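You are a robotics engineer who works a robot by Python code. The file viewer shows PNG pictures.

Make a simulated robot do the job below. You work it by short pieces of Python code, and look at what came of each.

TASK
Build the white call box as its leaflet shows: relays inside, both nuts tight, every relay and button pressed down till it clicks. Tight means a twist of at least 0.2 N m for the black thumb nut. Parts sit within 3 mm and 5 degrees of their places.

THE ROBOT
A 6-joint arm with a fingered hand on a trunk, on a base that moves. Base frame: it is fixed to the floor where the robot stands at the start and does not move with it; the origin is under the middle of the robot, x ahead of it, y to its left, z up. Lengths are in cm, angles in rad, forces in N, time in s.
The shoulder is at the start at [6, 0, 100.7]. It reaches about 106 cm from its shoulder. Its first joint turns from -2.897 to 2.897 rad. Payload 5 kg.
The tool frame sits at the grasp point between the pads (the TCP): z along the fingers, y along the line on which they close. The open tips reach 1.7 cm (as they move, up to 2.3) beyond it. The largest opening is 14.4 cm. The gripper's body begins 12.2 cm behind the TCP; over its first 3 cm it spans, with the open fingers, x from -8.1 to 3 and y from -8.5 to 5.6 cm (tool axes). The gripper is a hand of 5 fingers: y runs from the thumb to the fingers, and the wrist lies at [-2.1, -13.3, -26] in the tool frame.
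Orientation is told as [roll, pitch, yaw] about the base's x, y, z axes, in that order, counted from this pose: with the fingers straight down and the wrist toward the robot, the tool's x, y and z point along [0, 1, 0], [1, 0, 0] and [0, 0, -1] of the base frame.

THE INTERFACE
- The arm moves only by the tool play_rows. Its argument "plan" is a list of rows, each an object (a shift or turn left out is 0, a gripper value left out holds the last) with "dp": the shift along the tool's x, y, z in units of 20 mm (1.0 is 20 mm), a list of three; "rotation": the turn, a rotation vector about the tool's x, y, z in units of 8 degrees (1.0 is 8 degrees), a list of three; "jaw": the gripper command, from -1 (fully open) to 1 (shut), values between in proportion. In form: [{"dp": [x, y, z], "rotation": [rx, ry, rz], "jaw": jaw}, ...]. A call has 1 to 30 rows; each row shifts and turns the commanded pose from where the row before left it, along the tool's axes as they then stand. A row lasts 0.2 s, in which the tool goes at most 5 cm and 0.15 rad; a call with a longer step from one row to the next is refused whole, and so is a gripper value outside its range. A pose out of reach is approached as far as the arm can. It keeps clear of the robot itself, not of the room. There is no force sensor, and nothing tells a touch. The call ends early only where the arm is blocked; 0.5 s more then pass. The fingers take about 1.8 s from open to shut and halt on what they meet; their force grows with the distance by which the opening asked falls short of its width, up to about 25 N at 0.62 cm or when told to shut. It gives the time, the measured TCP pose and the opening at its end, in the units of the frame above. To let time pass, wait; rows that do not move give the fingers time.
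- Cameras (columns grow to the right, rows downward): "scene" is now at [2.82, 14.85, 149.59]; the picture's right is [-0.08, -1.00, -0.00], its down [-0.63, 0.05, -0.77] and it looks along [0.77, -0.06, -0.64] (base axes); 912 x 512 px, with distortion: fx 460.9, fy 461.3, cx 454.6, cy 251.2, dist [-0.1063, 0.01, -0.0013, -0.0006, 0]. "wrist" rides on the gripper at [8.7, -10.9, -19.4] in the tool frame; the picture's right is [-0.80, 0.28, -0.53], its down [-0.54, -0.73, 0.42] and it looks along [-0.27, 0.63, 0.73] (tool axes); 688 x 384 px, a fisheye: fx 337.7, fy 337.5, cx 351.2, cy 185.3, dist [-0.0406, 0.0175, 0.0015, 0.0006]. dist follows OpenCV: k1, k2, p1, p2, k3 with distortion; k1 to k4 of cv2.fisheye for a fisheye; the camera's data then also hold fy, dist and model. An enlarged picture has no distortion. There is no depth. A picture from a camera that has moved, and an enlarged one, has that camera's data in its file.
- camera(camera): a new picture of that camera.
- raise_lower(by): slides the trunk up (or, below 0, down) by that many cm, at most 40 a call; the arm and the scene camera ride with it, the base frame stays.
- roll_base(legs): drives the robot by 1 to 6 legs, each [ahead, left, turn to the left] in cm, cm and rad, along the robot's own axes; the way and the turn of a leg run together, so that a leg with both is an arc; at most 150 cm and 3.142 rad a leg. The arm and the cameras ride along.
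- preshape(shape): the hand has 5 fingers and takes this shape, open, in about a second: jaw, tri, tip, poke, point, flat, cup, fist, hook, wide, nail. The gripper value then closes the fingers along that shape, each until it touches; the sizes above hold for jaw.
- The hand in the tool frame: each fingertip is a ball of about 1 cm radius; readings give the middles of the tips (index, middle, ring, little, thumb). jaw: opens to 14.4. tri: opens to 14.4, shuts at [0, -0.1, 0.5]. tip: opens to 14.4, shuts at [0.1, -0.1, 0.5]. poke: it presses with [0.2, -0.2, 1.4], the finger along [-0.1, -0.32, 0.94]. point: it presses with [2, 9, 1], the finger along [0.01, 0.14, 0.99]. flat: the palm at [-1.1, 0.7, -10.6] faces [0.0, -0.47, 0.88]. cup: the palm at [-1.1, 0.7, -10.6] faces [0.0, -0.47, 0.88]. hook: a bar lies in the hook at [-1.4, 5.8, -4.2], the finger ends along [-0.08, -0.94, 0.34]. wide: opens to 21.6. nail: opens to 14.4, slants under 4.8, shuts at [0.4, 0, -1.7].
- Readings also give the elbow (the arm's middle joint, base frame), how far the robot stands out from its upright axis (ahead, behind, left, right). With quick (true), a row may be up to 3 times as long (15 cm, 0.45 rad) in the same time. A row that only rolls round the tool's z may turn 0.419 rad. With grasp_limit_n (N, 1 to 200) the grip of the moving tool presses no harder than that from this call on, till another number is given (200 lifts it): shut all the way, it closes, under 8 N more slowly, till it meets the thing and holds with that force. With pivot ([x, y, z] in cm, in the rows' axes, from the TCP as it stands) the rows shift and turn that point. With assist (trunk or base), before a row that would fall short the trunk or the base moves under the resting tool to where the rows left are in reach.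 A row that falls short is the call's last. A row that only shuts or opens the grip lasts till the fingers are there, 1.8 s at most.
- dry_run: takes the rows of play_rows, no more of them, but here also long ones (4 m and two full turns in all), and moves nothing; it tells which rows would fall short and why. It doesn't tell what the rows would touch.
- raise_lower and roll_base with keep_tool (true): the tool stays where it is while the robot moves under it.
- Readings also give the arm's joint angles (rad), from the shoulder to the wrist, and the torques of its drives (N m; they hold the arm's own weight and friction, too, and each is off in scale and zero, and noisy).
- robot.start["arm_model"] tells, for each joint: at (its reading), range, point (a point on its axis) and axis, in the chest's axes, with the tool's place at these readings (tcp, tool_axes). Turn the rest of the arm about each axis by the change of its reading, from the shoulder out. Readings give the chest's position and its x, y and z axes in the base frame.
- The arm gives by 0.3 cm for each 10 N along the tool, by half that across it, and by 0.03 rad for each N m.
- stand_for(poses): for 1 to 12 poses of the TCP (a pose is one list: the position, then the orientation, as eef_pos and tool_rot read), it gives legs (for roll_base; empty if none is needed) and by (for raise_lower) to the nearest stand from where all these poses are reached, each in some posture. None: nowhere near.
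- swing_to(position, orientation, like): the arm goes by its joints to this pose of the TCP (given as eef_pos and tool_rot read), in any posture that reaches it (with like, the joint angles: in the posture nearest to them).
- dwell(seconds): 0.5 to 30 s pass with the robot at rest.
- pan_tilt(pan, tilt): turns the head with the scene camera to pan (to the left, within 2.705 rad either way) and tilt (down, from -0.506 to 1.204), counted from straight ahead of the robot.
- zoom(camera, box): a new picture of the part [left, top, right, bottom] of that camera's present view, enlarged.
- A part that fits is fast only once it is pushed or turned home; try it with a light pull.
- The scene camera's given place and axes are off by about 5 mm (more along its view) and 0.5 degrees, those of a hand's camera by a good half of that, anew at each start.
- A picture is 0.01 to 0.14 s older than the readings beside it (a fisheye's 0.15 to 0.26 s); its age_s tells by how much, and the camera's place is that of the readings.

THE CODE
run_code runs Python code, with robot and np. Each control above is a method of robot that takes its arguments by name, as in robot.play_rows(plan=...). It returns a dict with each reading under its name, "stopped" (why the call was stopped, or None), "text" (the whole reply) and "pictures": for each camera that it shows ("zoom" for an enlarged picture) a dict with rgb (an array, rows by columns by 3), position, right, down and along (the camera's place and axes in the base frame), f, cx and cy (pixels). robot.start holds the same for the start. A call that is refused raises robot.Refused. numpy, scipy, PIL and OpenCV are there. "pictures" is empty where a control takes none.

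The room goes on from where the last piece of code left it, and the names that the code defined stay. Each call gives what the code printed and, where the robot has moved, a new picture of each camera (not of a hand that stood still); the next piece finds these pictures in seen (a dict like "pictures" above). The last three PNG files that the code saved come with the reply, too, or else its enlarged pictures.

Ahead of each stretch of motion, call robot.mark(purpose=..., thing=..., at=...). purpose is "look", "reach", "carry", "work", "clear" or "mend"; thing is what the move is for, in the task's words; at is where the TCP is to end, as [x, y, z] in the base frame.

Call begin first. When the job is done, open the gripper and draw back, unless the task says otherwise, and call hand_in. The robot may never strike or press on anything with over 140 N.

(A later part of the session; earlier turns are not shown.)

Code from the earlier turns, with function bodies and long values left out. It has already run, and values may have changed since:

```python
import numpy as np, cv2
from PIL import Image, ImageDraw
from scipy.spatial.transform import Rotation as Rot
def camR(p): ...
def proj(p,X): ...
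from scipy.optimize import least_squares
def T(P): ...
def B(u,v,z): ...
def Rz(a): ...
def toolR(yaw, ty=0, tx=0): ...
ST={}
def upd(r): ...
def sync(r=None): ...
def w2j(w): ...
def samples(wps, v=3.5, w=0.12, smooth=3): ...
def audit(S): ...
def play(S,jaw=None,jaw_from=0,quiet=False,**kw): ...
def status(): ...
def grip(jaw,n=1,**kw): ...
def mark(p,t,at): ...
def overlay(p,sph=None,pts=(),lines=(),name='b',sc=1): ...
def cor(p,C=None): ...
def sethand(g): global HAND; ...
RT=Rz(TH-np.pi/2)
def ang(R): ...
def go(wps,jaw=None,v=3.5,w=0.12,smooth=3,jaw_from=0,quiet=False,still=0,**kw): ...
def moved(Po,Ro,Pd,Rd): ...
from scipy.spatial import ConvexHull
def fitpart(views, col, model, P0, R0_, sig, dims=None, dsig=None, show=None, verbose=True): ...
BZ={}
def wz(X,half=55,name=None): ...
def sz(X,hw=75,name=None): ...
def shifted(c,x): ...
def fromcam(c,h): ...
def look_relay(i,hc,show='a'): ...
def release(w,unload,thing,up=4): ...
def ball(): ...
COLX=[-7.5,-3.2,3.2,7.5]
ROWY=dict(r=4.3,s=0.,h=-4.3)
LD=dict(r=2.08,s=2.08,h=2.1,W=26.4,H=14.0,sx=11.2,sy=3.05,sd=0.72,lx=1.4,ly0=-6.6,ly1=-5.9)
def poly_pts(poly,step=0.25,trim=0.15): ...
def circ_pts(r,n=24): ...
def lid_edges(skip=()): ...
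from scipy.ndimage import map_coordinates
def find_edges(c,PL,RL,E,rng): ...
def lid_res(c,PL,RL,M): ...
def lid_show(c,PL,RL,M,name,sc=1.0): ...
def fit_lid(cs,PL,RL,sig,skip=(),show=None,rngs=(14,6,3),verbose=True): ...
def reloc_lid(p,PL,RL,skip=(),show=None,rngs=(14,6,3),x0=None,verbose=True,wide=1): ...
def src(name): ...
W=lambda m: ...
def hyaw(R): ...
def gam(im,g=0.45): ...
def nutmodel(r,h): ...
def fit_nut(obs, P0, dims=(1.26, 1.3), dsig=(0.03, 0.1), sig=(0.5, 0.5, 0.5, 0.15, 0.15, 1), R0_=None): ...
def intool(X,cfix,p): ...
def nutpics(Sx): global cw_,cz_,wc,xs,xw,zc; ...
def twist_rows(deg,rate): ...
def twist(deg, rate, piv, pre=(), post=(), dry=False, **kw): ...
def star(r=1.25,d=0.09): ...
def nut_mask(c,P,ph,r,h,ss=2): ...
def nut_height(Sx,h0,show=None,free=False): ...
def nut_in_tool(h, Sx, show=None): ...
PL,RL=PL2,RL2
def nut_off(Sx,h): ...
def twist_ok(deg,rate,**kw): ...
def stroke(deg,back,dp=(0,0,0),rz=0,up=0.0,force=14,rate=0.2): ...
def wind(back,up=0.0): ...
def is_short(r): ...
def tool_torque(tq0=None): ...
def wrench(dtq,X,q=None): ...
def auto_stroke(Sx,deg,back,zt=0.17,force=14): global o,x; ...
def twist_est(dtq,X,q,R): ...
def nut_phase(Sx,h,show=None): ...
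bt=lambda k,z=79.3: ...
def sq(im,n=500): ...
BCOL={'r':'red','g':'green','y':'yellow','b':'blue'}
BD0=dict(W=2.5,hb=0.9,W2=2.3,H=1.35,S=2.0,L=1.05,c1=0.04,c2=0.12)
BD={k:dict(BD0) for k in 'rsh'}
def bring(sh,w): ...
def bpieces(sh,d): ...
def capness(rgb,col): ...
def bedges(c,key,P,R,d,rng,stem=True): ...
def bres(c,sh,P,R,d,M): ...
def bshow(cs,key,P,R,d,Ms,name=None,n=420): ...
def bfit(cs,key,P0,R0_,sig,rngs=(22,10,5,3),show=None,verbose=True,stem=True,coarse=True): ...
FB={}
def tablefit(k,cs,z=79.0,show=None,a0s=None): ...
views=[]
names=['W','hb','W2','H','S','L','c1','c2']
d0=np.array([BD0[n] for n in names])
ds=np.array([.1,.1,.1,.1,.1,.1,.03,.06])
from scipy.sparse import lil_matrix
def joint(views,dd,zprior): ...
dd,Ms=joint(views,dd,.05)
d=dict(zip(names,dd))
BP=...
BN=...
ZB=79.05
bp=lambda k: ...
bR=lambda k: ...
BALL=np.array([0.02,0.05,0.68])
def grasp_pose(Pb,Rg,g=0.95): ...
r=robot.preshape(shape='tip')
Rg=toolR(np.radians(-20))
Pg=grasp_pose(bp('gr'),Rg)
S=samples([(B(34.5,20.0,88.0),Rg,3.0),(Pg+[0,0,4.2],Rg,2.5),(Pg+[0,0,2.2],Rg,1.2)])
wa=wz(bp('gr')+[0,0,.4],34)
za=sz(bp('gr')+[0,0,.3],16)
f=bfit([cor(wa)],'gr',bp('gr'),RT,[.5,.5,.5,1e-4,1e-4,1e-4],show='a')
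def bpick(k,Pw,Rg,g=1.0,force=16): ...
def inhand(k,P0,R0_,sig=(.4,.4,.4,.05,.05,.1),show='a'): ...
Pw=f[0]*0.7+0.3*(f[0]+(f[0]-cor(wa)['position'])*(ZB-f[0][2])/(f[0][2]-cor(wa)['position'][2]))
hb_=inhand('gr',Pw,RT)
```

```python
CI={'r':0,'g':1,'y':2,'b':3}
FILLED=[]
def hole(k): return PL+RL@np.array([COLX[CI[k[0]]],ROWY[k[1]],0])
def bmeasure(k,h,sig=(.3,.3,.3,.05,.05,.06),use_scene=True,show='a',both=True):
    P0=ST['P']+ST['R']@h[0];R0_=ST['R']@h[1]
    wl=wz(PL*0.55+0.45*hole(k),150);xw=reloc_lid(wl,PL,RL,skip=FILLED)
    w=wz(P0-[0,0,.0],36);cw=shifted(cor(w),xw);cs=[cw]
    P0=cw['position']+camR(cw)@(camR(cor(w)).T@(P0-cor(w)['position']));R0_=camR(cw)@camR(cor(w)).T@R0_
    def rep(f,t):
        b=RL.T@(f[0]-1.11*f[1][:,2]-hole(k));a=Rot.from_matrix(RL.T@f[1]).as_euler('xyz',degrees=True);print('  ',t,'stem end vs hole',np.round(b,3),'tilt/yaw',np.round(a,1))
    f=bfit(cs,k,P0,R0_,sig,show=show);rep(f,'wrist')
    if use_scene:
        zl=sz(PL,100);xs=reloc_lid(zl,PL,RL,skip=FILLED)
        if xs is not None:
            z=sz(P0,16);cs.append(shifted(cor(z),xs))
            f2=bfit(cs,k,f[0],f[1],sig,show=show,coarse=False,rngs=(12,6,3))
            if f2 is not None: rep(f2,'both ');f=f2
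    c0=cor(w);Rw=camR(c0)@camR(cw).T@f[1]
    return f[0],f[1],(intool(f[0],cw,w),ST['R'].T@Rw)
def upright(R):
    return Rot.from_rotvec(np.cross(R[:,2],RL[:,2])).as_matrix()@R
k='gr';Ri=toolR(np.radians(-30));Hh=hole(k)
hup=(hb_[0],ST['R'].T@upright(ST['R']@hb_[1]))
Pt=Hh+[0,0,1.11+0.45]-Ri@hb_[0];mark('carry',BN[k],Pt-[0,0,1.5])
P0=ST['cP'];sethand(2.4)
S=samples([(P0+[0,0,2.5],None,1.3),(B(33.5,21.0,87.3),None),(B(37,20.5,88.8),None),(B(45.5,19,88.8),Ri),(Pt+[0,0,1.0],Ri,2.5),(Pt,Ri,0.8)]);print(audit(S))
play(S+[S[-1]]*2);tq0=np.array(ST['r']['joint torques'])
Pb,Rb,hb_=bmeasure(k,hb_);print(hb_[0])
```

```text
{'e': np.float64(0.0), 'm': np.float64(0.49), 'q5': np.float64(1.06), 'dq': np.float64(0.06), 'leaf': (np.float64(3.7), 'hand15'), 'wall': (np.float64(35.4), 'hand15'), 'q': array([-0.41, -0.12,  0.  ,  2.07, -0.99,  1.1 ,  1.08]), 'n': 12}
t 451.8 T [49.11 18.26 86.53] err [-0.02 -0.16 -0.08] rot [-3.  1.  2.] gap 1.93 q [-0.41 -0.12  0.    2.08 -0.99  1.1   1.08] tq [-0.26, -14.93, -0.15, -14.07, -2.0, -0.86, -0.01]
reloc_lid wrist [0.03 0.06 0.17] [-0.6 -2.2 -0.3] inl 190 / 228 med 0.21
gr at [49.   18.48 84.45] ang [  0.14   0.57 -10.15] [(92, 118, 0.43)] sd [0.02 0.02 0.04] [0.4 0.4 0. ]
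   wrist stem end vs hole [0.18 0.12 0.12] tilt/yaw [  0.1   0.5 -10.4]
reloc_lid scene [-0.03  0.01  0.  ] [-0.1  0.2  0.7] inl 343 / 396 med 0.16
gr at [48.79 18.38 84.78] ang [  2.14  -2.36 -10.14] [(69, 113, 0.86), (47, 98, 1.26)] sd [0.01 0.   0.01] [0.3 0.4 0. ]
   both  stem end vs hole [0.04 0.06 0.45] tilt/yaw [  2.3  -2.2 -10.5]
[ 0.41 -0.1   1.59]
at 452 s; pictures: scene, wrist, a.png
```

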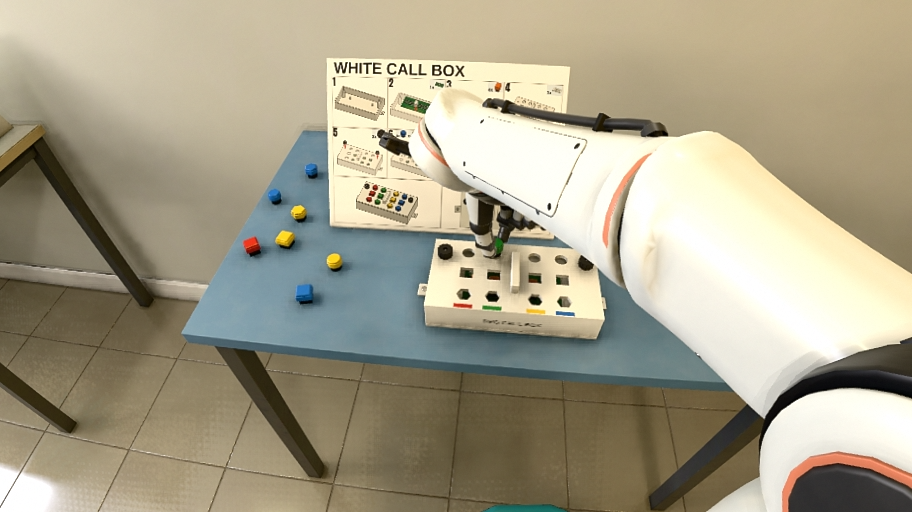

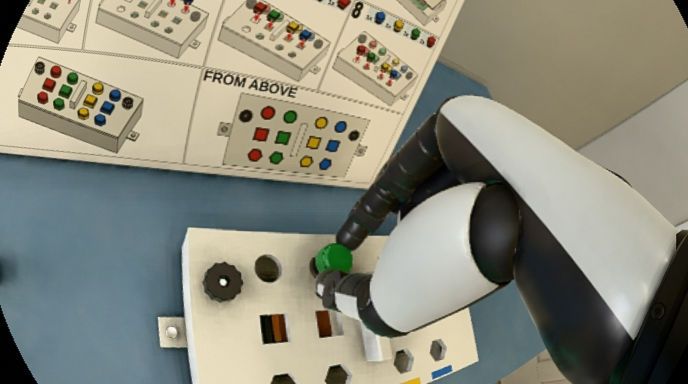

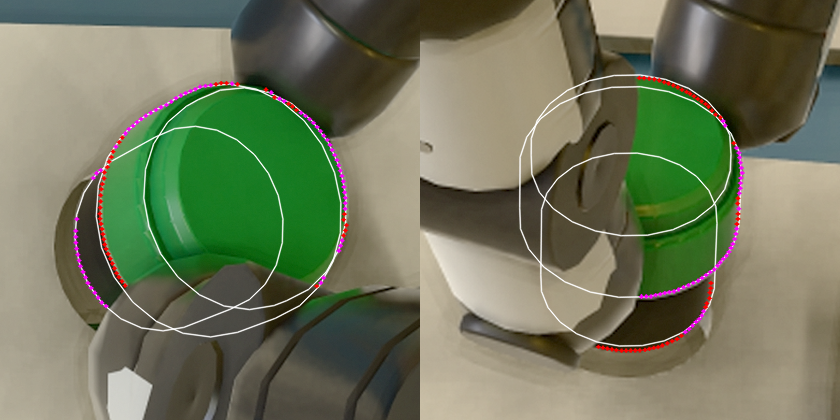

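```python
code=r'''
GAMMA=1.0
def capness(rgb,col):
    f=rgb.astype(np.float32);s=cv2.GaussianBlur(f,(0,0),0.8)
    def cp(f):
        R_,G_,B_=f[...,0],f[...,1],f[...,2]
        return {'r':R_-np.maximum(G_,B_),'g':G_-np.maximum(R_,B_)*.5-(R_+B_)*.25,'y':np.minimum(R_,G_*1.2)-B_,'b':B_-R_}[col]
    return cp(s),s.mean(2),cv2.GaussianBlur(255*(f/255)**GAMMA,(0,0),0.8)
def bedges(c,key,P,R,d,rng,stem=True):
    col,sh=key
    if '_cap' not in c or c['_cap'][0]!=(col,GAMMA,id(c['rgb'])): c['_cap']=((col,GAMMA,id(c['rgb'])),)+capness(c['rgb'],col)
    cap,lum,lin=c['_cap'][1:];Hh,Ww=cap.shape
    pcs=bpieces(sh,d);uvs=[proj(c,P+p@R.T) for p in pcs];hs=[ConvexHull(u) for u in uvs];out=[]
    size=np.ptp(uvs[0],axis=0).max();step=size/45
    s=np.arange(-rng-6,rng+6.01,0.5)
    for k in range(3 if stem else 2):
        vs=hs[k].vertices
        for a,b in zip(vs,np.roll(vs,-1)):
            e=uvs[k][b]-uvs[k][a];Ln=np.linalg.norm(e)
            if Ln<2: continue
            t=e/Ln;n=np.array([t[1],-t[0]]);m=max(1,int(round(Ln/step)))
            for f in (np.arange(m)+.5)/m:
                uv=uvs[k][a]+f*e
                if any((hs[j].equations[:,:2]@uv+hs[j].equations[:,2]).max()<2.0 for j in (0,1) if j!=k): continue
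                if min(uv)<rng+8 or uv[0]>Ww-rng-8 or uv[1]>Hh-rng-8: continue
                q=uv+s[:,None]*n;pf=lambda im:np.mean([map_coordinates(im,[q[:,1]+w*t[1],q[:,0]+w*t[0]],order=1) for w in(-1,0,1)],0)
                pc,pl=pf(cap),pf(lum)
                g=-np.gradient(pc)*2 if k<2 else np.gradient(pl)*2
                g[:11]=0;g[-11:]=0;mx=g.max()
                if mx<2.0: continue
                pk=[j for j in range(1,len(g)-1) if g[j]>=g[j-1] and g[j]>g[j+1] and g[j]>0.45*mx]
                if not pk: continue
                j=pk[-1] if k<2 else pk[0]
                i0,i1=max(j-7,0),min(j+7,len(s)-1)
                if k<2 and (pc[i0]<18 or pc[i1]>0.72*pc[i0]): continue
                if k==2 and (pl[i0]>65 or pl[i1]<pl[i0]+14 or pc[i0]>30): continue
                L3=np.stack([pf(lin[...,ch]) for ch in range(3)],1);dv=L3[i1]-L3[i0];g=np.gradient(L3@dv)
                j=j-4+int(np.argmax(g[j-4:j+5]))
                den=g[j-1]-2*g[j]+g[j+1];o=s[j]+(np.clip(0.25*(g[j-1]-g[j+1])/den,-.5,.5) if den<0 else 0)
                out.append((k,a,b,f,uv+o*n,n,np.sign(pl[i1]-pl[i0])))
    if not out: return None
    off=np.cumsum([0]+[len(p) for p in pcs])
    return dict(k=np.array([o[0] for o in out]),a=np.array([off[o[0]]+o[1] for o in out]),b=np.array([off[o[0]]+o[2] for o in out]),f=np.array([o[3] for o in out]),uv=np.array([o[4] for o in out]),n=np.array([o[5] for o in out]),sg=np.array([o[6] for o in out]))
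def bfit(cs,key,P0,R0_,sig,rngs=(22,10,5,3),show=None,verbose=True,stem=True,coarse=True,bias=1e-3):
    sh=key[1];d=BD[sh];sig=np.array(sig,float).copy();nv=len(cs)
    if sh=='r': sig[5]=1e-4
    x=np.zeros(6+nv);pose=lambda x:(P0+x[:3],Rot.from_rotvec(x[3:6]).as_matrix()@R0_);sg=np.r_[sig,[bias]*nv]
    if coarse:
        f=fitpart(cs,BCOL[key[0]],lambda _:np.concatenate(bpieces(sh,d)[:2]),P0,R0_,sig,verbose=False)
        if f is not None: x[:6]=np.r_[f[0]-P0,Rot.from_matrix(f[1]@R0_.T).as_rotvec()];rngs=rngs[1:]
    for rng in rngs:
        Ms=[bedges(c,key,*pose(x),d,rng,stem) for c in cs]
        if all(M is None for M in Ms): print('no edges');return None
        rs=lambda x:[bres(c,sh,*pose(x),d,M)-x[6+i] for i,(c,M) in enumerate(zip(cs,Ms)) if M is not None]
        s=least_squares(lambda x:np.r_[np.concatenate(rs(x)),1.0*x/sg],x,loss=lambda z:_loss(z,6+nv),f_scale=max(rng/5,0.7),x_scale=np.minimum(sg,.1));x=s.x
    P,R=pose(x);sd=1.5*np.sqrt(np.diag(np.linalg.inv(s.jac.T@s.jac)))
    if verbose: print(key,'at',T(P),'ang',ang(R),[(int((abs(e)<1.2).sum()),len(e),round(float(np.median(abs(e))),2)) for e in rs(x)],'sd',np.round(sd[:3],2),np.round(np.degrees(sd[3:6]),1),'bias',np.round(x[6:],2))
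    if show: bshow(cs,key,P,R,d,Ms,show)
    return P,R,Ms
def _loss(z,nq):
    r=np.array([np.log1p(z),1/(1+z),-1/(1+z)**2]);r[0,-nq:]=z[-nq:];r[1,-nq:]=1;r[2,-nq:]=0;return r
'''
open('lib9.py','a').write(code);exec(code)
P0=ST['P']+ST['R']@np.array([.3,-.1,1.7])
wl=wz(PL*0.55+0.45*hole(k),150);xw=reloc_lid(wl,PL,RL,show='b');w=wz(P0,36);cw=shifted(cor(w),xw)
zl=sz(PL,100);xs=reloc_lid(zl,PL,RL);z=sz(P0,16);cz=shifted(cor(z),xs)
def rep(f,t):
    b=RL.T@(f[0]-1.11*f[1][:,2]-hole(k));a=Rot.from_matrix(RL.T@f[1]).as_euler('xyz',degrees=True);print('  ',t,'stem end vs hole',np.round(b,3),'tilt/yaw',np.round(a,1))
sig=(.3,.3,.3,.05,.05,.06)
for GAMMA in (1.0,2.2):
    print('gamma',GAMMA)
    f=bfit([cw],k,Pb,RT,sig);rep(f,'wrist')
    f=bfit([cz],k,Pb,RT,sig,coarse=False,rngs=(10,5,3));rep(f,'scene')
    f=bfit([cw,cz],k,Pb,RT,sig,coarse=False,rngs=(10,5,3));rep(f,'both')
    f=bfit([cw,cz],k,Pb,RT,sig,coarse=False,rngs=(10,5,3),bias=2,show='a');rep(f,'both+bias')
```

```text
reloc_lid wrist [0.03 0.06 0.17] [-0.7 -2.2 -0.4] inl 186 / 229 med 0.21
reloc_lid scene [-0.03  0.01  0.  ] [-0.1  0.3  0.7] inl 344 / 395 med 0.16
gamma 1.0
gr at [48.92 18.43 84.57] ang [ 0.27 -0.72 -0.  ] [(79, 124, 0.69)] sd [0.02 0.02 0.05] [0.4 0.6 0. ] bias [0.]
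   wrist stem end vs hole [0.13 0.08 0.24] tilt/yaw [ 0.3 -0.8 -0.3]
gr at [48.76 18.09 85.  ] ang [-1.85 -0.22  0.  ] [(77, 98, 0.56)] sd [0.15 0.05 0.16] [0.5 0.8 0. ] bias [-0.]
   scene stem end vs hole [-0.05 -0.3   0.67] tilt/yaw [-1.9 -0.3 -0.3]
gr at [48.79 18.36 84.79] ang [ 2.2  -2.29 -0.  ] [(65, 119, 1.1), (37, 101, 1.79)] sd [0.01 0.   0.01] [0.3 0.6 0. ] bias [0. 0.]
   both stem end vs hole [0.03 0.04 0.47] tilt/yaw [ 2.2 -2.4 -0.3]
gr at [48.81 18.38 84.75] ang [ 1.14 -0.96  0.  ] [(84, 119, 0.55), (47, 100, 1.25)] sd [0.01 0.01 0.01] [0.3 0.5 0. ] bias [1.28 2.44]
   both+bias stem end vs hole [0.02 0.05 0.42] tilt/yaw [ 1.1 -1.  -0.3]
gamma 2.2
gr at [48.9  18.42 84.62] ang [ 0.24 -0.49  0.  ] [(89, 123, 0.61)] sd [0.02 0.02 0.04] [0.4 0.5 0. ] bias [0.]
   wrist stem end vs hole [0.1  0.07 0.29] tilt/yaw [ 0.2 -0.6 -0.3]
gr at [48.76 18.07 85.02] ang [-1.65 -0.56  0.  ] [(74, 99, 0.71)] sd [0.18 0.06 0.19] [0.5 0.9 0. ] bias [-0.]
   scene stem end vs hole [-0.04 -0.32  0.69] tilt/yaw [-1.7 -0.6 -0.3]
gr at [48.79 18.36 84.79] ang [ 2.29 -2.01 -0.  ] [(63, 117, 1.08), (43, 101, 1.61)] sd [0.01 0.   0.01] [0.3 0.6 0. ] bias [0. 0.]
   both stem end vs hole [0.02 0.04 0.46] tilt/yaw [ 2.3 -2.1 -0.3]
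gr at [48.82 18.39 84.74] ang [ 1.01 -0.58  0.  ] [(86, 121, 0.6), (45, 101, 1.51)] sd [0.01 0.01 0.01] [0.3 0.5 0. ] bias [0.9  3.16]
   both+bias stem end vs hole [0.03 0.05 0.41] tilt/yaw [ 1.  -0.7 -0.3]
at 452 s; pictures: b.png, a.png
```

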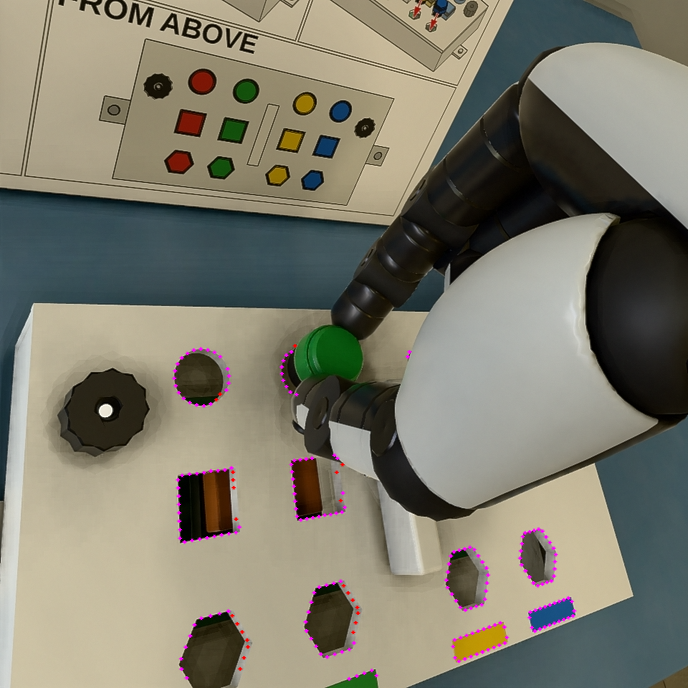

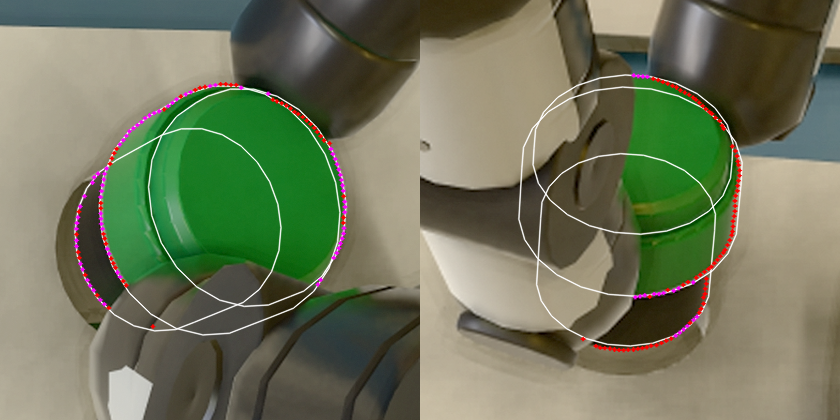

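```python
src9=open('lib9.py').read()
i=src9.rindex('def bedges');t=src9[i:]
t=t.replace("np.sign(pl[i1]-pl[i0])","(pl[i1]-pl[i0])/(pl[i1]+pl[i0]+20)*2").replace("-x[6+i] for","-x[6+i]*M['sg'] for")
open('lib9.py','a').write(t);exec(t)
for GAMMA in (1.0,2.2):
    print('gamma',GAMMA)
    f=bfit([cw],k,Pb,RT,sig,bias=2);rep(f,'wrist')
    f=bfit([cz],k,Pb,RT,sig,coarse=False,rngs=(10,5,3),bias=2);rep(f,'scene')
    f=bfit([cw,cz],k,Pb,RT,sig,coarse=False,rngs=(10,5,3),bias=2,show='a');rep(f,'both+bias')
    for c,M in zip([cw,cz],f[2]):
        e=bres(c,'r',f[0],f[1],BD['r'],M);print([(int(j),round(float(np.median(e[m])),1),round(float(np.median(M['sg'][m])),2),int(m.sum())) for j in range(3) for m in [(M['k']==j)&(M['sg']>0),(M['k']==j)&(M['sg']<=0)] if m.any()])
```

```text
gamma 1.0
gr at [48.94 18.44 84.55] ang [ 0.66 -0.93 -0.  ] [(85, 120, 0.6)] sd [0.02 0.02 0.05] [0.4 0.6 0. ] bias [-0.69]
   wrist stem end vs hole [0.15 0.09 0.22] tilt/yaw [ 0.6 -1.  -0.3]
gr at [48.75 18.33 84.77] ang [-1.05 -0.41 -0.  ] [(81, 99, 0.51)] sd [0.18 0.07 0.19] [0.4 1.  0. ] bias [-1.33]
   scene stem end vs hole [-0.04 -0.05  0.44] tilt/yaw [-1.1 -0.5 -0.3]
gr at [48.79 18.37 84.8 ] ang [ 2.56 -2.69 -0.  ] [(84, 118, 0.64), (34, 96, 2.39)] sd [0.01 0.01 0.01] [0.3 0.4 0. ] bias [-2.51 -0.31]
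   both+bias stem end vs hole [0.04 0.06 0.47] tilt/yaw [ 2.5 -2.8 -0.3]
[(0, -0.0, 0.17, 34), (0, 2.4, -0.97, 24), (1, 1.4, 0.76, 18), (1, 1.1, -0.54, 18), (2, -1.3, 0.65, 24)]
[(0, 0.1, 0.53, 36), (0, -2.4, -0.19, 9), (1, 3.1, 0.31, 4), (1, 4.3, -0.52, 17), (2, -2.6, 0.96, 30)]
gamma 2.2
gr at [48.93 18.43 84.57] ang [ 0.76 -0.98  0.  ] [(92, 121, 0.63)] sd [0.02 0.02 0.05] [0.4 0.6 0. ] bias [-1.35]
   wrist stem end vs hole [0.14 0.09 0.24] tilt/yaw [ 0.7 -1.1 -0.3]
gr at [48.75 18.26 84.84] ang [ 0.13 -0.73 -0.  ] [(82, 98, 0.56)] sd [0.18 0.06 0.19] [0.4 1.  0. ] bias [-2.02]
   scene stem end vs hole [-0.04 -0.1   0.51] tilt/yaw [ 0.1 -0.8 -0.3]
gr at [48.79 18.37 84.8 ] ang [ 2.53 -2.66  0.  ] [(86, 118, 0.71), (30, 99, 2.29)] sd [0.01 0.01 0.01] [0.3 0.4 0. ] bias [-2.91 -0.76]
   both+bias stem end vs hole [0.04 0.06 0.47] tilt/yaw [ 2.5 -2.7 -0.3]
[(0, -0.4, 0.16, 34), (0, 3.0, -0.99, 24), (1, 0.4, 0.76, 19), (1, 1.4, -0.54, 17), (2, -1.4, 0.65, 24)]
[(0, 0.0, 0.53, 35), (0, -1.9, -0.19, 10), (1, 2.4, 0.27, 4), (1, 4.6, -0.56, 17), (2, -4.0, 1.01, 33)]
at 452 s; pictures: a.png
```

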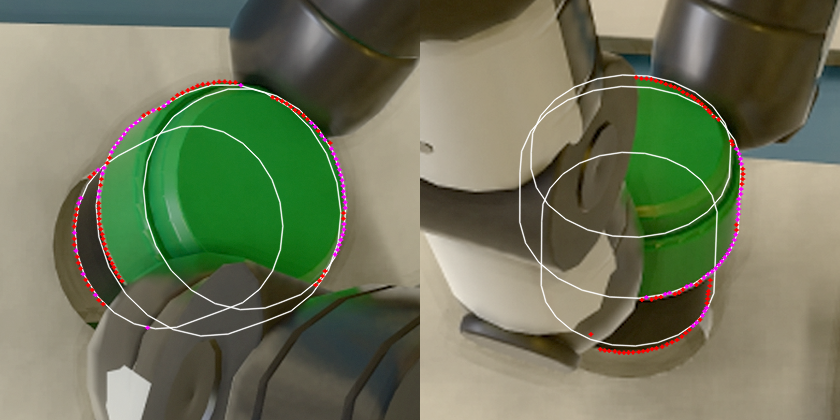

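```python
GAMMA=1.0
fw=bfit([cw],k,Pb,RT,sig,bias=2);fz=bfit([cz],k,Pb,RT,sig,coarse=False,rngs=(10,5,3),bias=2)
ring=lambda P,R,w,z,sh='r':list(P+np.c_[np.r_[bring(sh,w),bring(sh,w)[:1]],np.full(len(bring(sh,w))+1,z)]@R.T)
ims=[]
for c,f in((cw,fw),(cz,fz)):
    c2=dict(c);c2['rgb']=gam(c['rgb'],.6);uv=proj(c,hole(k));r_=170 if c is cw else 130
    im=overlay(c2,lines=[ring(hole(k),RL,2.08,0),ring(f[0],f[1],2.0,-1.11)],name=None,sc=2)
    x0,y0=(uv*2).astype(int);ims.append(cv2.resize(im[max(y0-2*r_,0):y0+2*r_,x0-2*r_:x0+2*r_],(640,640)))
Image.fromarray(np.hstack(ims)).save('a.png');print(w['age_s'],z['age_s'],w['f'],z['f'],LD)
```

```text
gr at [48.94 18.44 84.55] ang [ 0.66 -0.93 -0.  ] [(85, 120, 0.6)] sd [0.02 0.02 0.05] [0.4 0.6 0. ] bias [-0.69]
gr at [48.75 18.33 84.77] ang [-1.05 -0.41 -0.  ] [(81, 99, 0.51)] sd [0.18 0.07 0.19] [0.4 1.  0. ] bias [-1.33]
0.224 0.024 2566.5 5974.1 {'r': 2.08, 's': 2.08, 'h': 2.08, 'W': 26.4, 'H': 14.0, 'sx': 11.2, 'sy': 3.05, 'sd': 0.72, 'lx': 1.4, 'ly0': -6.86, 'ly1': -6.2}
at 452 s; pictures: a.png
```

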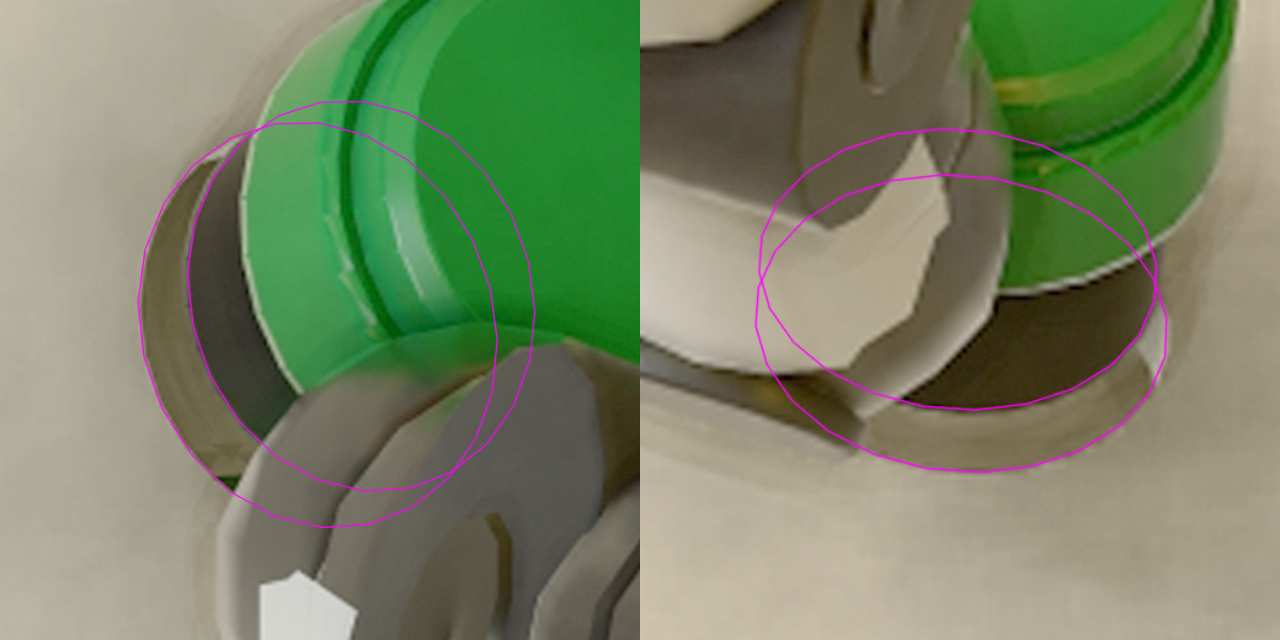

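```python
go([(ST['cP']+RL@np.array([-0.01,-0.03,-0.68]),None,0.25)],still=2)
print(np.array(ST['r']['joint torques'])-tq0)
Pb,Rb,h2=bmeasure(k,(np.array([.3,-.1,1.72]),hb_[1]))
```

```text
t 453.3 T [49.25 18.13 85.79] err [-0.06 -0.34 -0.14] rot [-3.  1.  2.] gap 1.84 q [-0.41 -0.12  0.    2.09 -0.99  1.08  1.09] tq [0.42, -14.88, -0.26, -14.33, -1.98, -0.94, -0.06]
[ 0.68  0.05 -0.11 -0.26  0.02 -0.08 -0.05]
reloc_lid wrist [-0.06  0.   -0.07] [-1.7 -2.2 -0.9] inl 181 / 220 med 0.19
gr at [48.96 18.42 83.92] ang [  3.03  -1.99 -10.17] [(88, 125, 0.59)] sd [0.02 0.02 0.05] [0.3 0.5 0. ] bias [-0.]
   wrist stem end vs hole [ 0.2   0.11 -0.41] tilt/yaw [  3.2  -1.8 -10.5]
reloc_lid scene [-0.03  0.   -0.01] [-0.1  0.2  0.7] inl 338 / 387 med 0.16
gr at [48.82 18.35 84.18] ang [  3.42  -2.02 -10.17] [(80, 125, 0.75), (30, 93, 2.41)] sd [0.01 0.   0.01] [0.3 0.4 0. ] bias [0. 0.]
   both  stem end vs hole [ 0.06  0.06 -0.15] tilt/yaw [  3.6  -1.8 -10.5]
at 453 s; pictures: scene, wrist, a.png
```

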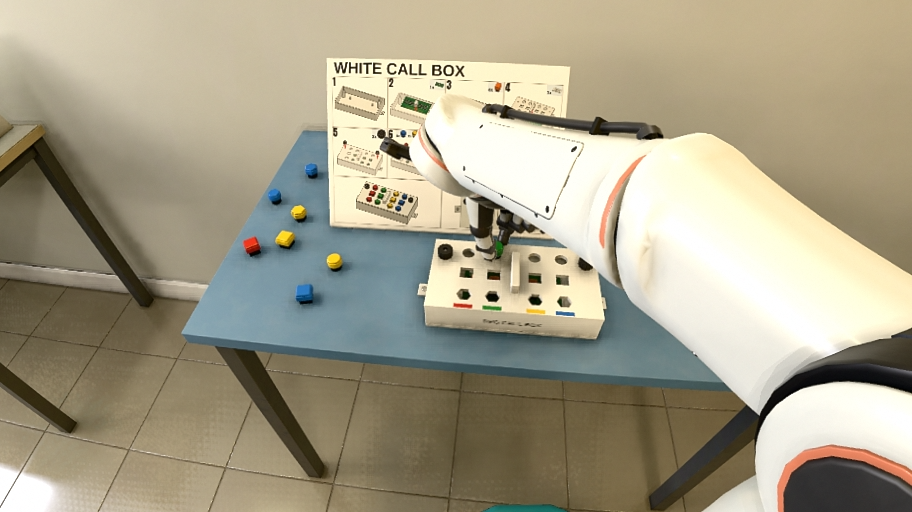

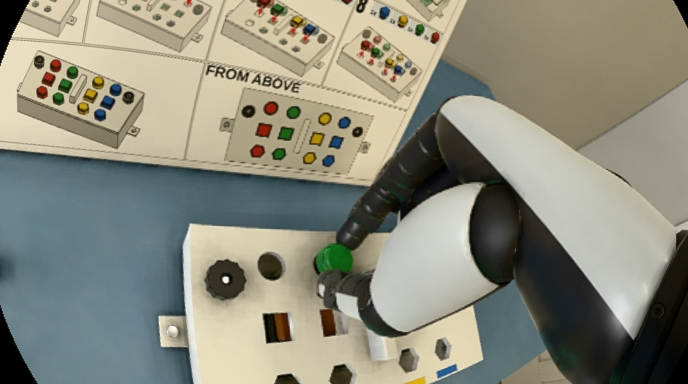

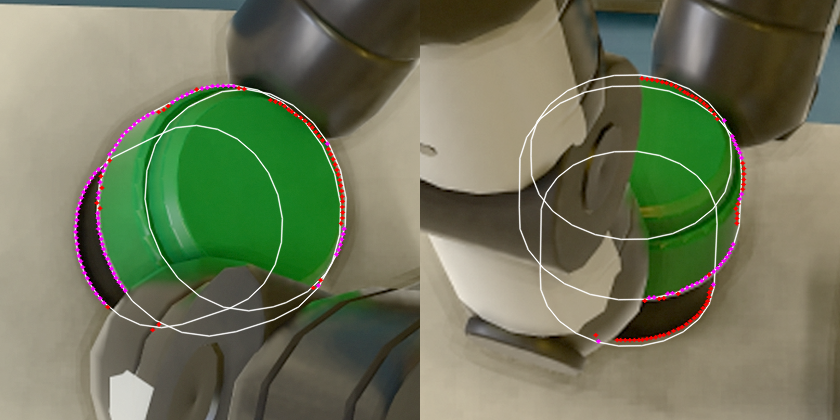

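```python
mark('work',BN[k],ST['P']-[0,0,0.8])
go([(ST['cP']+[0,0,-1.45],None,0.35)],still=1)
print(np.array(ST['r']['joint torques'])-tq0,ST['r']['fingertips'])
def seat(k,show='a',wrist=True,scene=True):
    cs=[];P0=hole(k)+[0,0,0.1];sk=FILLED+[(k[1],CI[k[0]])]
    if wrist:
        wl=wz(PL*0.55+0.45*hole(k),150);xw=reloc_lid(wl,PL,RL,skip=sk,verbose=False)
        if xw is not None: cs.append(shifted(cor(wz(P0+[0,0,.5],36)),xw))
    if scene:
        zl=sz(PL,100);xs=reloc_lid(zl,PL,RL,skip=sk,verbose=False)
        if xs is not None: cs.append(shifted(cor(sz(P0+[0,0,.5],16)),xs))
    out=[]
    for c in cs:
        f=bfit([c],k,P0,RL,[.01,.01,.4,.01,.01,.02],stem=False,verbose=False,coarse=False,rngs=(24,10,4))
        if f is not None: print(k,c['cam'],'gap under cap %.2f'%((f[0]-hole(k))@RL[:,2]),len(f[2][0]['k']));out.append(bshow([c],k,f[0],f[1],BD[k[1]],f[2]))
    if show and out: Image.fromarray(np.hstack(out)).save(show+'.png')
seat(k)
```

```text
t 455.3 T [49.04 18.27 85.17] err [ 0.   -0.09  0.69] rot [ 5. -4.  3.] gap 1.6 q [-0.4  -0.11  0.    2.11 -1.    1.05  1.13] tq [-0.17, -9.24, -0.17, -9.25, -0.86, -0.58, -0.14]
[ 0.09  5.69 -0.02  4.82  1.14  0.28 -0.13] [[0.24, 1.45, 0.45], [-1.15, -0.34, -8.33], [-3.61, -0.64, -9.34], [-5.32, -0.82, -10.02], [0.08, -1.7, 0.36]]
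gr wrist gap under cap -0.03 67
gr scene gap under cap 0.02 39
at 455 s; pictures: scene, wrist, a.png
```

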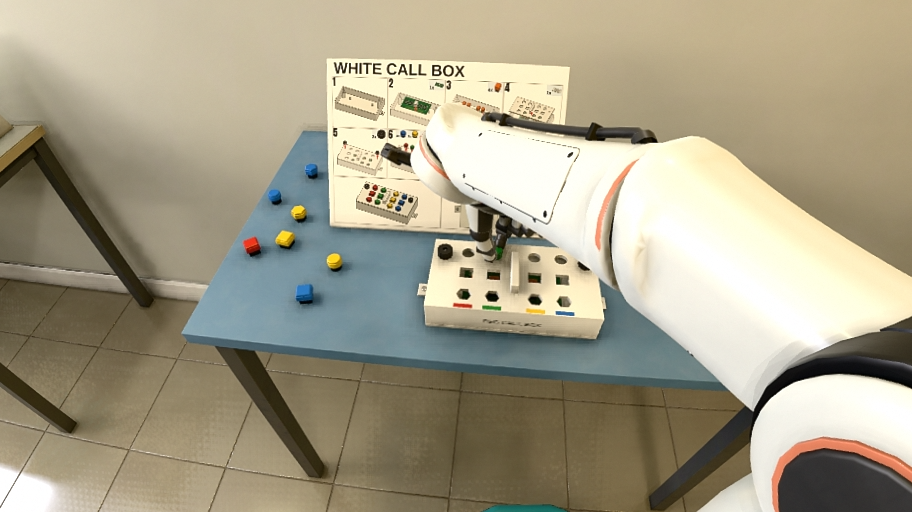

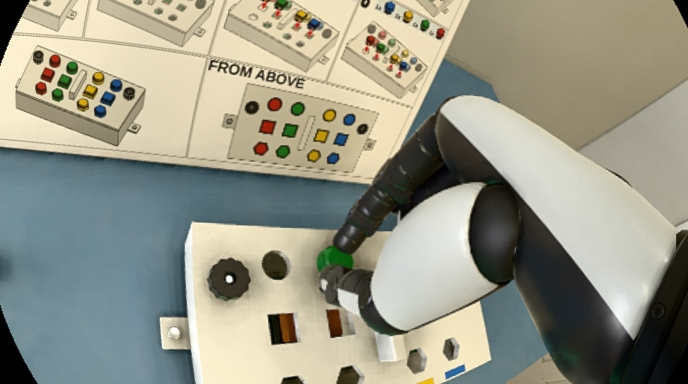

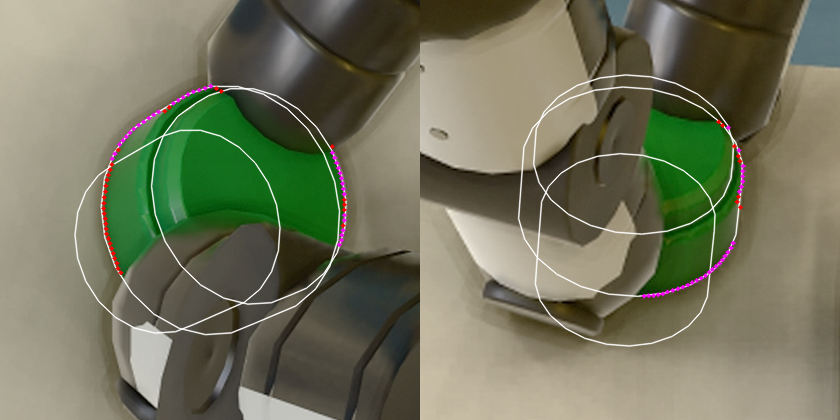

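```python
def to_button(k,Rg,via,unload=0.7,w_open=3.3,thing=None,hover=2.2,check_only=False):
    Pg=grasp_pose(bp(k),Rg);P0=ST['cP']
    wps=[(P0+[0,0,unload+2.6],None,1.5)]+list(via)+[(Pg+[0,0,hover+2.2],Rg,3.5),(Pg+[0,0,hover],Rg,1.3)]
    sethand(4.0)
    if check_only: print(audit(samples(wps)));return
    mark('clear',thing,P0+[0,0,unload+2.6])
    go([(P0+[0,0,unload],None,0.4)],jaw=w2j(w_open),smooth=1,quiet=True)
    S=samples(wps);a=audit(S);print({x:a[x] for x in('e','m','q5','leaf','wall','n')})
    assert a['e']<.01 and a['leaf'][0]>1 and a['wall'][0]>1
    mark('reach',BN[k],Pg)
    r=play(S+[S[-1]]*2,w2j(4.0),jaw_from=3);print(is_short(r))
def see_button(k,show='b',scene=True):
    wa=wz(bp(k)+[0,0,.4],38);c=cor(wa)
    f=bfit([c],k,bp(k),bR(k),[.5,.5,.5,1e-4,1e-4,.1],show=show)
    print('   yaw',ang(f[1])[2],'vs',BP[k][2])
    d=f[0]-c['position'];Pz=f[0]+d*(ZB-f[0][2])/d[2]
    return 0.5*(f[0]+Pz),f[1]
FILLED.append(('r',1))
k='yr';Rg=toolR(np.radians(35))
to_button(k,Rg,[(B(44,17.8,88.3),toolR(np.radians(-18))),(B(34,17.5,88.0),toolR(np.radians(8)))],thing=BN['gr'])
Pw,Rw=see_button(k);seat('gr',wrist=False)
```

```text
{'e': np.float64(0.0), 'm': np.float64(0.47), 'q5': np.float64(0.56), 'leaf': (np.float64(7.8), 'hand13'), 'wall': (np.float64(37.7), 'hand8'), 'n': 15}
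t 459.7 T [21.52 17.36 82.84] err [-0.09 -0.   -0.04] rot [2. 2. 4.] gap 3.96 q [-0.62  0.16  0.    1.85 -0.28  0.56  0.07] tq [0.15, -22.25, -0.18, -14.69, -0.12, -2.12, -0.01]
[]
yr at [21.68 17.18 79.21] ang [ 0. -0. -0.] [(124, 132, 0.29)] sd [0.02 0.01 0.03] [0. 0. 0.] bias [0.]
   yaw -7.2319346553032626e-06 vs 0
gr scene gap under cap 0.03 64
at 460 s; pictures: scene, wrist, b.png, a.png
```

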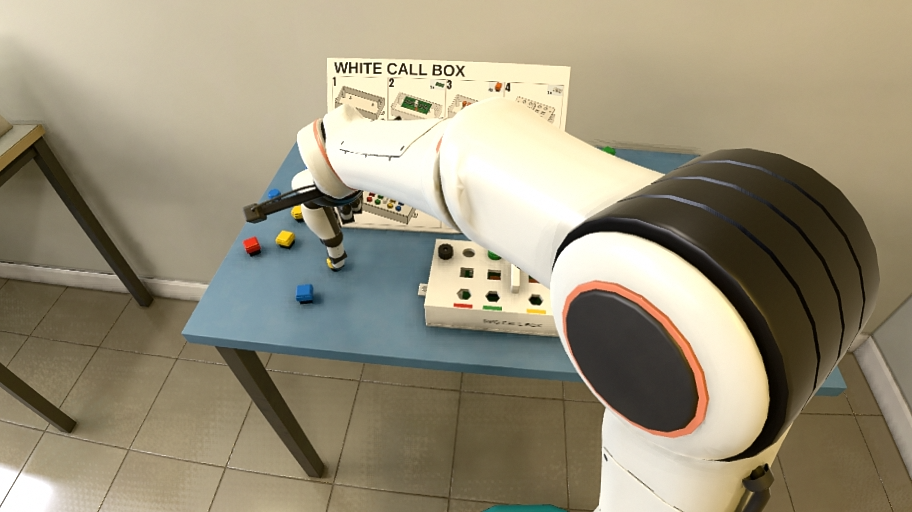

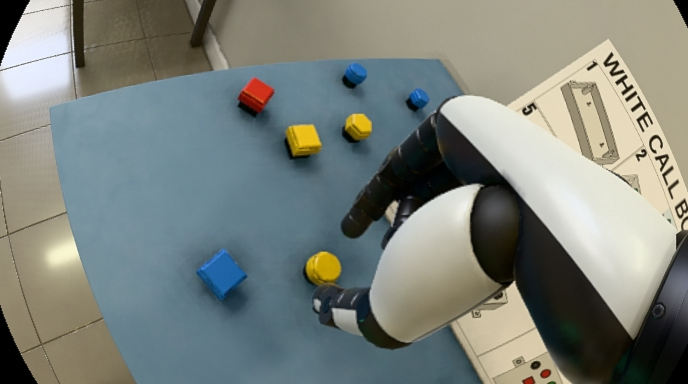

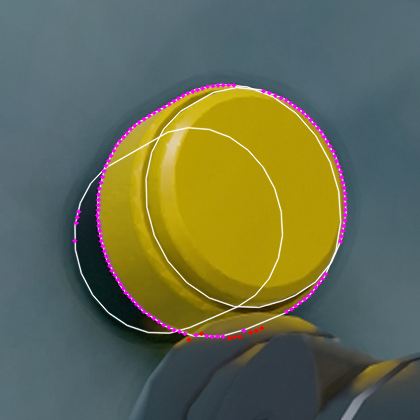

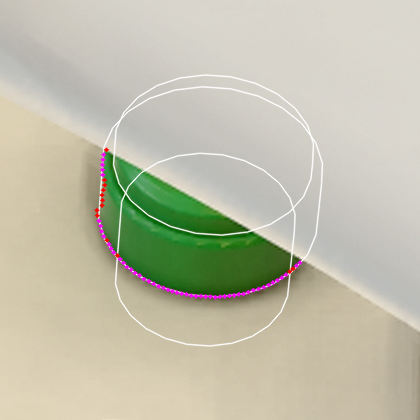

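```python
def carry_to(k,h,Ri,via,hover=0.42,lift=2.5,check_only=False):
    Hh=hole(k);Pt=Hh+[0,0,1.11+hover]-Ri@h[0];P0=ST['cP'];sethand(2.4)
    S=samples([(P0+[0,0,lift],None,1.3)]+list(via)+[(Pt+[0,0,1.6],Ri,3.0),(Pt,Ri,0.8)]);a=audit(S);print({x:a[x] for x in('e','m','q5','leaf','wall','n')})
    if check_only: return
    assert a['e']<.01 and a['leaf'][0]>1 and a['wall'][0]>1
    mark('carry',BN[k],Pt-[0,0,1.11+hover])
    r=play(S+[S[-1]]*2);print(is_short(r));return np.array(ST['r']['joint torques'])
bpick(k,Pw,Rg,g=0.92)
hb_=inhand(k,Pw,RT,show='b')
assert abs(hb_[0][0])<.35 and 1.3<hb_[0][2]<1.9
Ri=toolR(np.radians(80))
tq0=carry_to(k,hb_,Ri,[(B(25,17.6,86.5),toolR(np.radians(40))),(B(33,18,88.8),toolR(np.radians(52))),(B(52,18.6,88.8),toolR(np.radians(78)))])
Pb,Rb,h2=bmeasure(k,hb_);print(h2[0])
```

```text
grip gap 1.95 tips [-0.01, 1.89, 0.61] [0.0, -2.04, 0.42] None
t 462.7 T [21.77 17.18 80.85] err [-0.01 -0.05  0.12] rot [2. 2. 4.] gap 1.95 q [-0.62  0.18  0.    1.89 -0.28  0.5   0.09] tq [0.2, -21.58, -0.3, -14.54, -0.19, -1.96, -0.07]
yr at [21.71 17.29 79.18] ang [ 1.26  0.5  -0.  ] [(97, 110, 0.42)] sd [0.02 0.01 0.03] [0.6 0.4 0. ] bias [0.]
in tool [-0.02  0.13  1.67]
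{'e': np.float64(0.0), 'm': np.float64(0.66), 'q5': np.float64(0.51), 'leaf': (np.float64(7.4), 'hand18'), 'wall': (np.float64(35.8), 'hand8'), 'n': 17}
t 467.2 T [55.44 18.27 86.64] err [-0.03 -0.14  0.23] rot [-3. -5. -3.] gap 1.93 q [ 0.22  0.09  0.    1.85  0.26  1.47 -2.19] tq [-0.34, -18.91, -0.27, -12.96, 2.15, 1.44, -0.01]
[]
reloc_lid wrist [-0.07 -0.1   0.07] [-1.9 -0.3 -1.5] inl 316 / 345 med 0.16
yr at [55.47 18.26 84.76] ang [ 1.12  0.06 44.6 ] [(94, 113, 0.44)] sd [0.01 0.02 0.04] [0.6 0.3 0. ] bias [-0.]
   wrist stem end vs hole [ 0.26 -0.12  0.44] tilt/yaw [ 1.  -0.4 44.3]
reloc_lid scene [-0.04  0.   -0.  ] [0.  0.6 1.4] inl 305 / 353 med 0.2
yr at [55.47 18.27 84.73] ang [ 1.13 -0.06 44.6 ] [(82, 113, 0.69), (98, 135, 0.56)] sd [0.   0.01 0.01] [0.4 0.2 0. ] bias [-0.  0.]
   both  stem end vs hole [ 0.25 -0.1   0.41] tilt/yaw [ 0.9 -0.5 44.3]
[-0.07 -0.07  1.85]
at 467 s; pictures: scene, wrist, b.png, a.png
```

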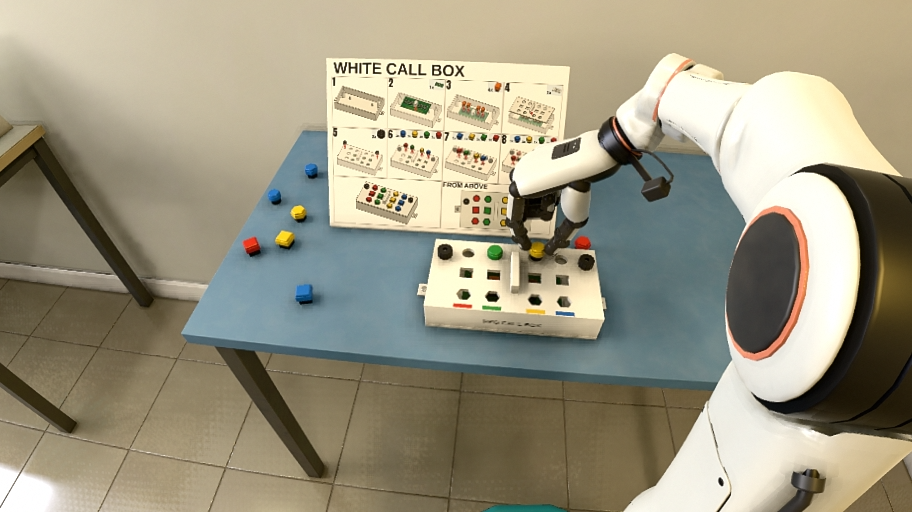

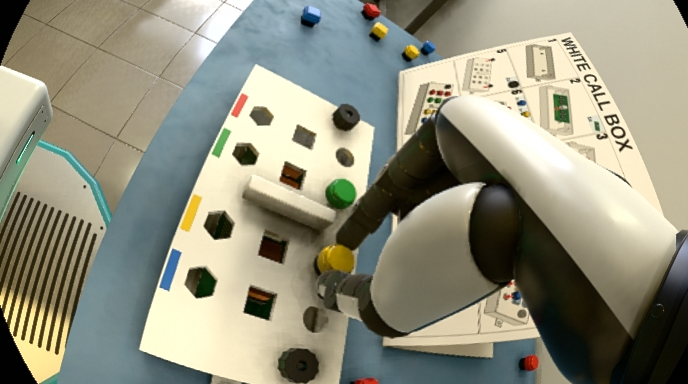

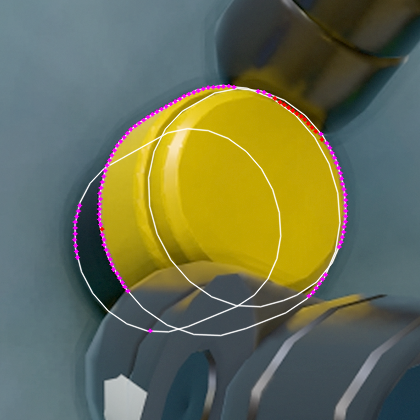

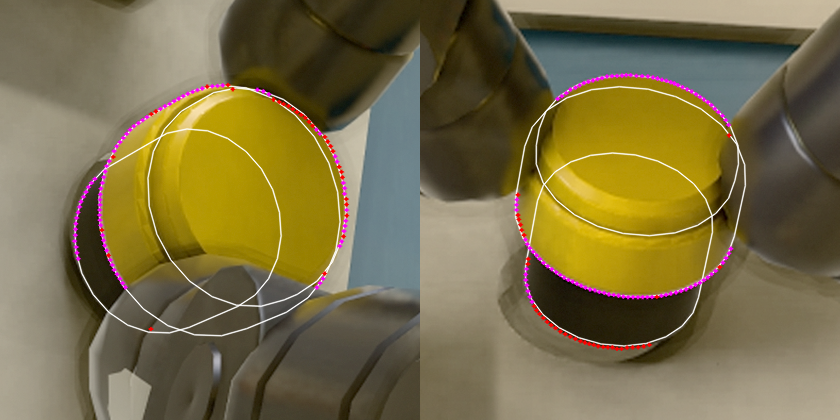

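```python
def offs(k,Pb,Rb): return RL.T@(Pb-1.11*Rb[:,2]-hole(k))
def align(k,Pb,Rb,z=0.18,tilt=0.6):
    Q=Rot.from_rotvec(tilt*np.cross(Rb[:,2],RL[:,2])).as_matrix()
    if k[1]!='r':
        per=90 if k[1]=='s' else 60;a=Rot.from_matrix(RL.T@Rb).as_euler('xyz',degrees=True)[2];a=(a+per/2)%per-per/2
        Q=Rz(-np.radians(a))@Q
    return moved(Pb-1.11*Rb[:,2],np.eye(3),hole(k)+[0,0,z],Q)
Pc,Rc=align(k,Pb,Rb)
go([(Pc,Rc,0.2)],still=2)
Pb,Rb,h2=bmeasure(k,h2);print(h2[0])
```

```text
t 468.5 T [55.21 18.35 86.35] err [-0.07 -0.18  0.16] rot [ 1. -5. -4.] gap 1.93 q [ 0.21  0.1   0.    1.84  0.26  1.47 -2.17] tq [0.41, -19.1, -0.31, -13.06, 2.21, 1.35, -0.08]
reloc_lid wrist [-0.05 -0.04 -0.05] [-0.5 -0.6 -0.4] inl 312 / 346 med 0.16
yr at [55.15 18.26 84.58] ang [ 0.36  0.03 44.54] [(104, 120, 0.44)] sd [0.01 0.02 0.04] [0.4 0.3 0. ] bias [-0.]
   wrist stem end vs hole [-0.06 -0.12  0.26] tilt/yaw [ 0.3 -0.2 44.3]
reloc_lid scene [-0.05  0.   -0.01] [0.  0.7 1.4] inl 301 / 348 med 0.2
yr at [55.15 18.27 84.56] ang [ 0.55  0.13 44.54] [(94, 122, 0.68), (96, 152, 0.76)] sd [0.   0.   0.01] [0.3 0.3 0. ] bias [-0.  0.]
   both  stem end vs hole [-0.06 -0.11  0.23] tilt/yaw [ 0.5 -0.1 44.3]
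[-0.    0.08  1.81]
at 469 s; pictures: scene, wrist, a.png
```

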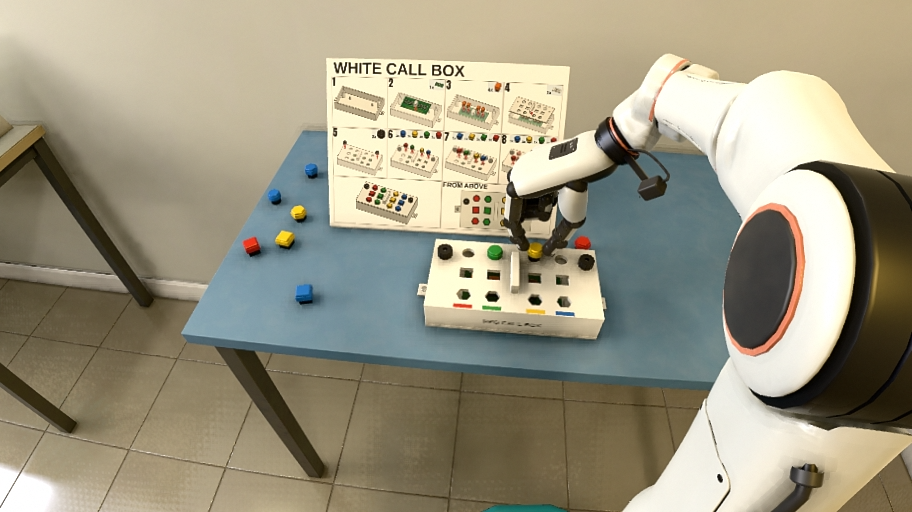

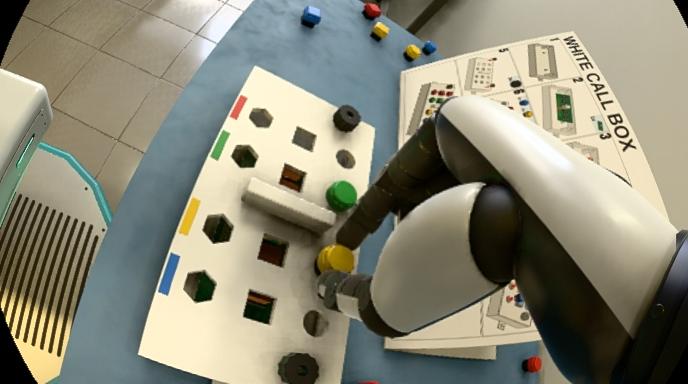

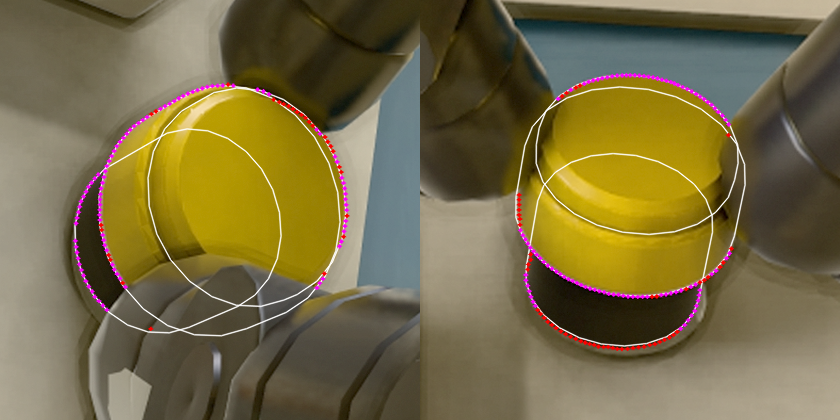

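```python
def enter(k,Pb,Rb,depth=0.35):
    o=offs(k,Pb,Rb);P1=ST['cP']-RL@np.array([o[0],o[1],max(o[2]-0.15,0)])
    go([(P1,None,0.1),(P1-[0,0,min(o[2],0.15)+depth],None,0.2)],still=2,smooth=1)
    dt=np.array(ST['r']['joint torques'])-tq0;w,_,_=wrench(dt,hole(k));print('dtq',dt,'F',RT.T@w[:3])
enter(k,Pb,Rb)
seat(k)
```

```text
t 470.0 T [55.15 18.4  85.65] err [-0.17 -0.1   0.05] rot [ 1. -5. -4.] gap 1.92 q [ 0.21  0.11  0.    1.85  0.27  1.46 -2.18] tq [-0.15, -19.24, -0.15, -12.89, 2.31, 1.41, -0.02]
dtq [ 0.19 -0.33  0.12  0.07  0.16 -0.03 -0.01] F [ 0.1  -1.2  -0.14]
yr wrist gap under cap 0.66 96
yr scene gap under cap 0.66 101
at 470 s; pictures: scene, wrist, a.png
```

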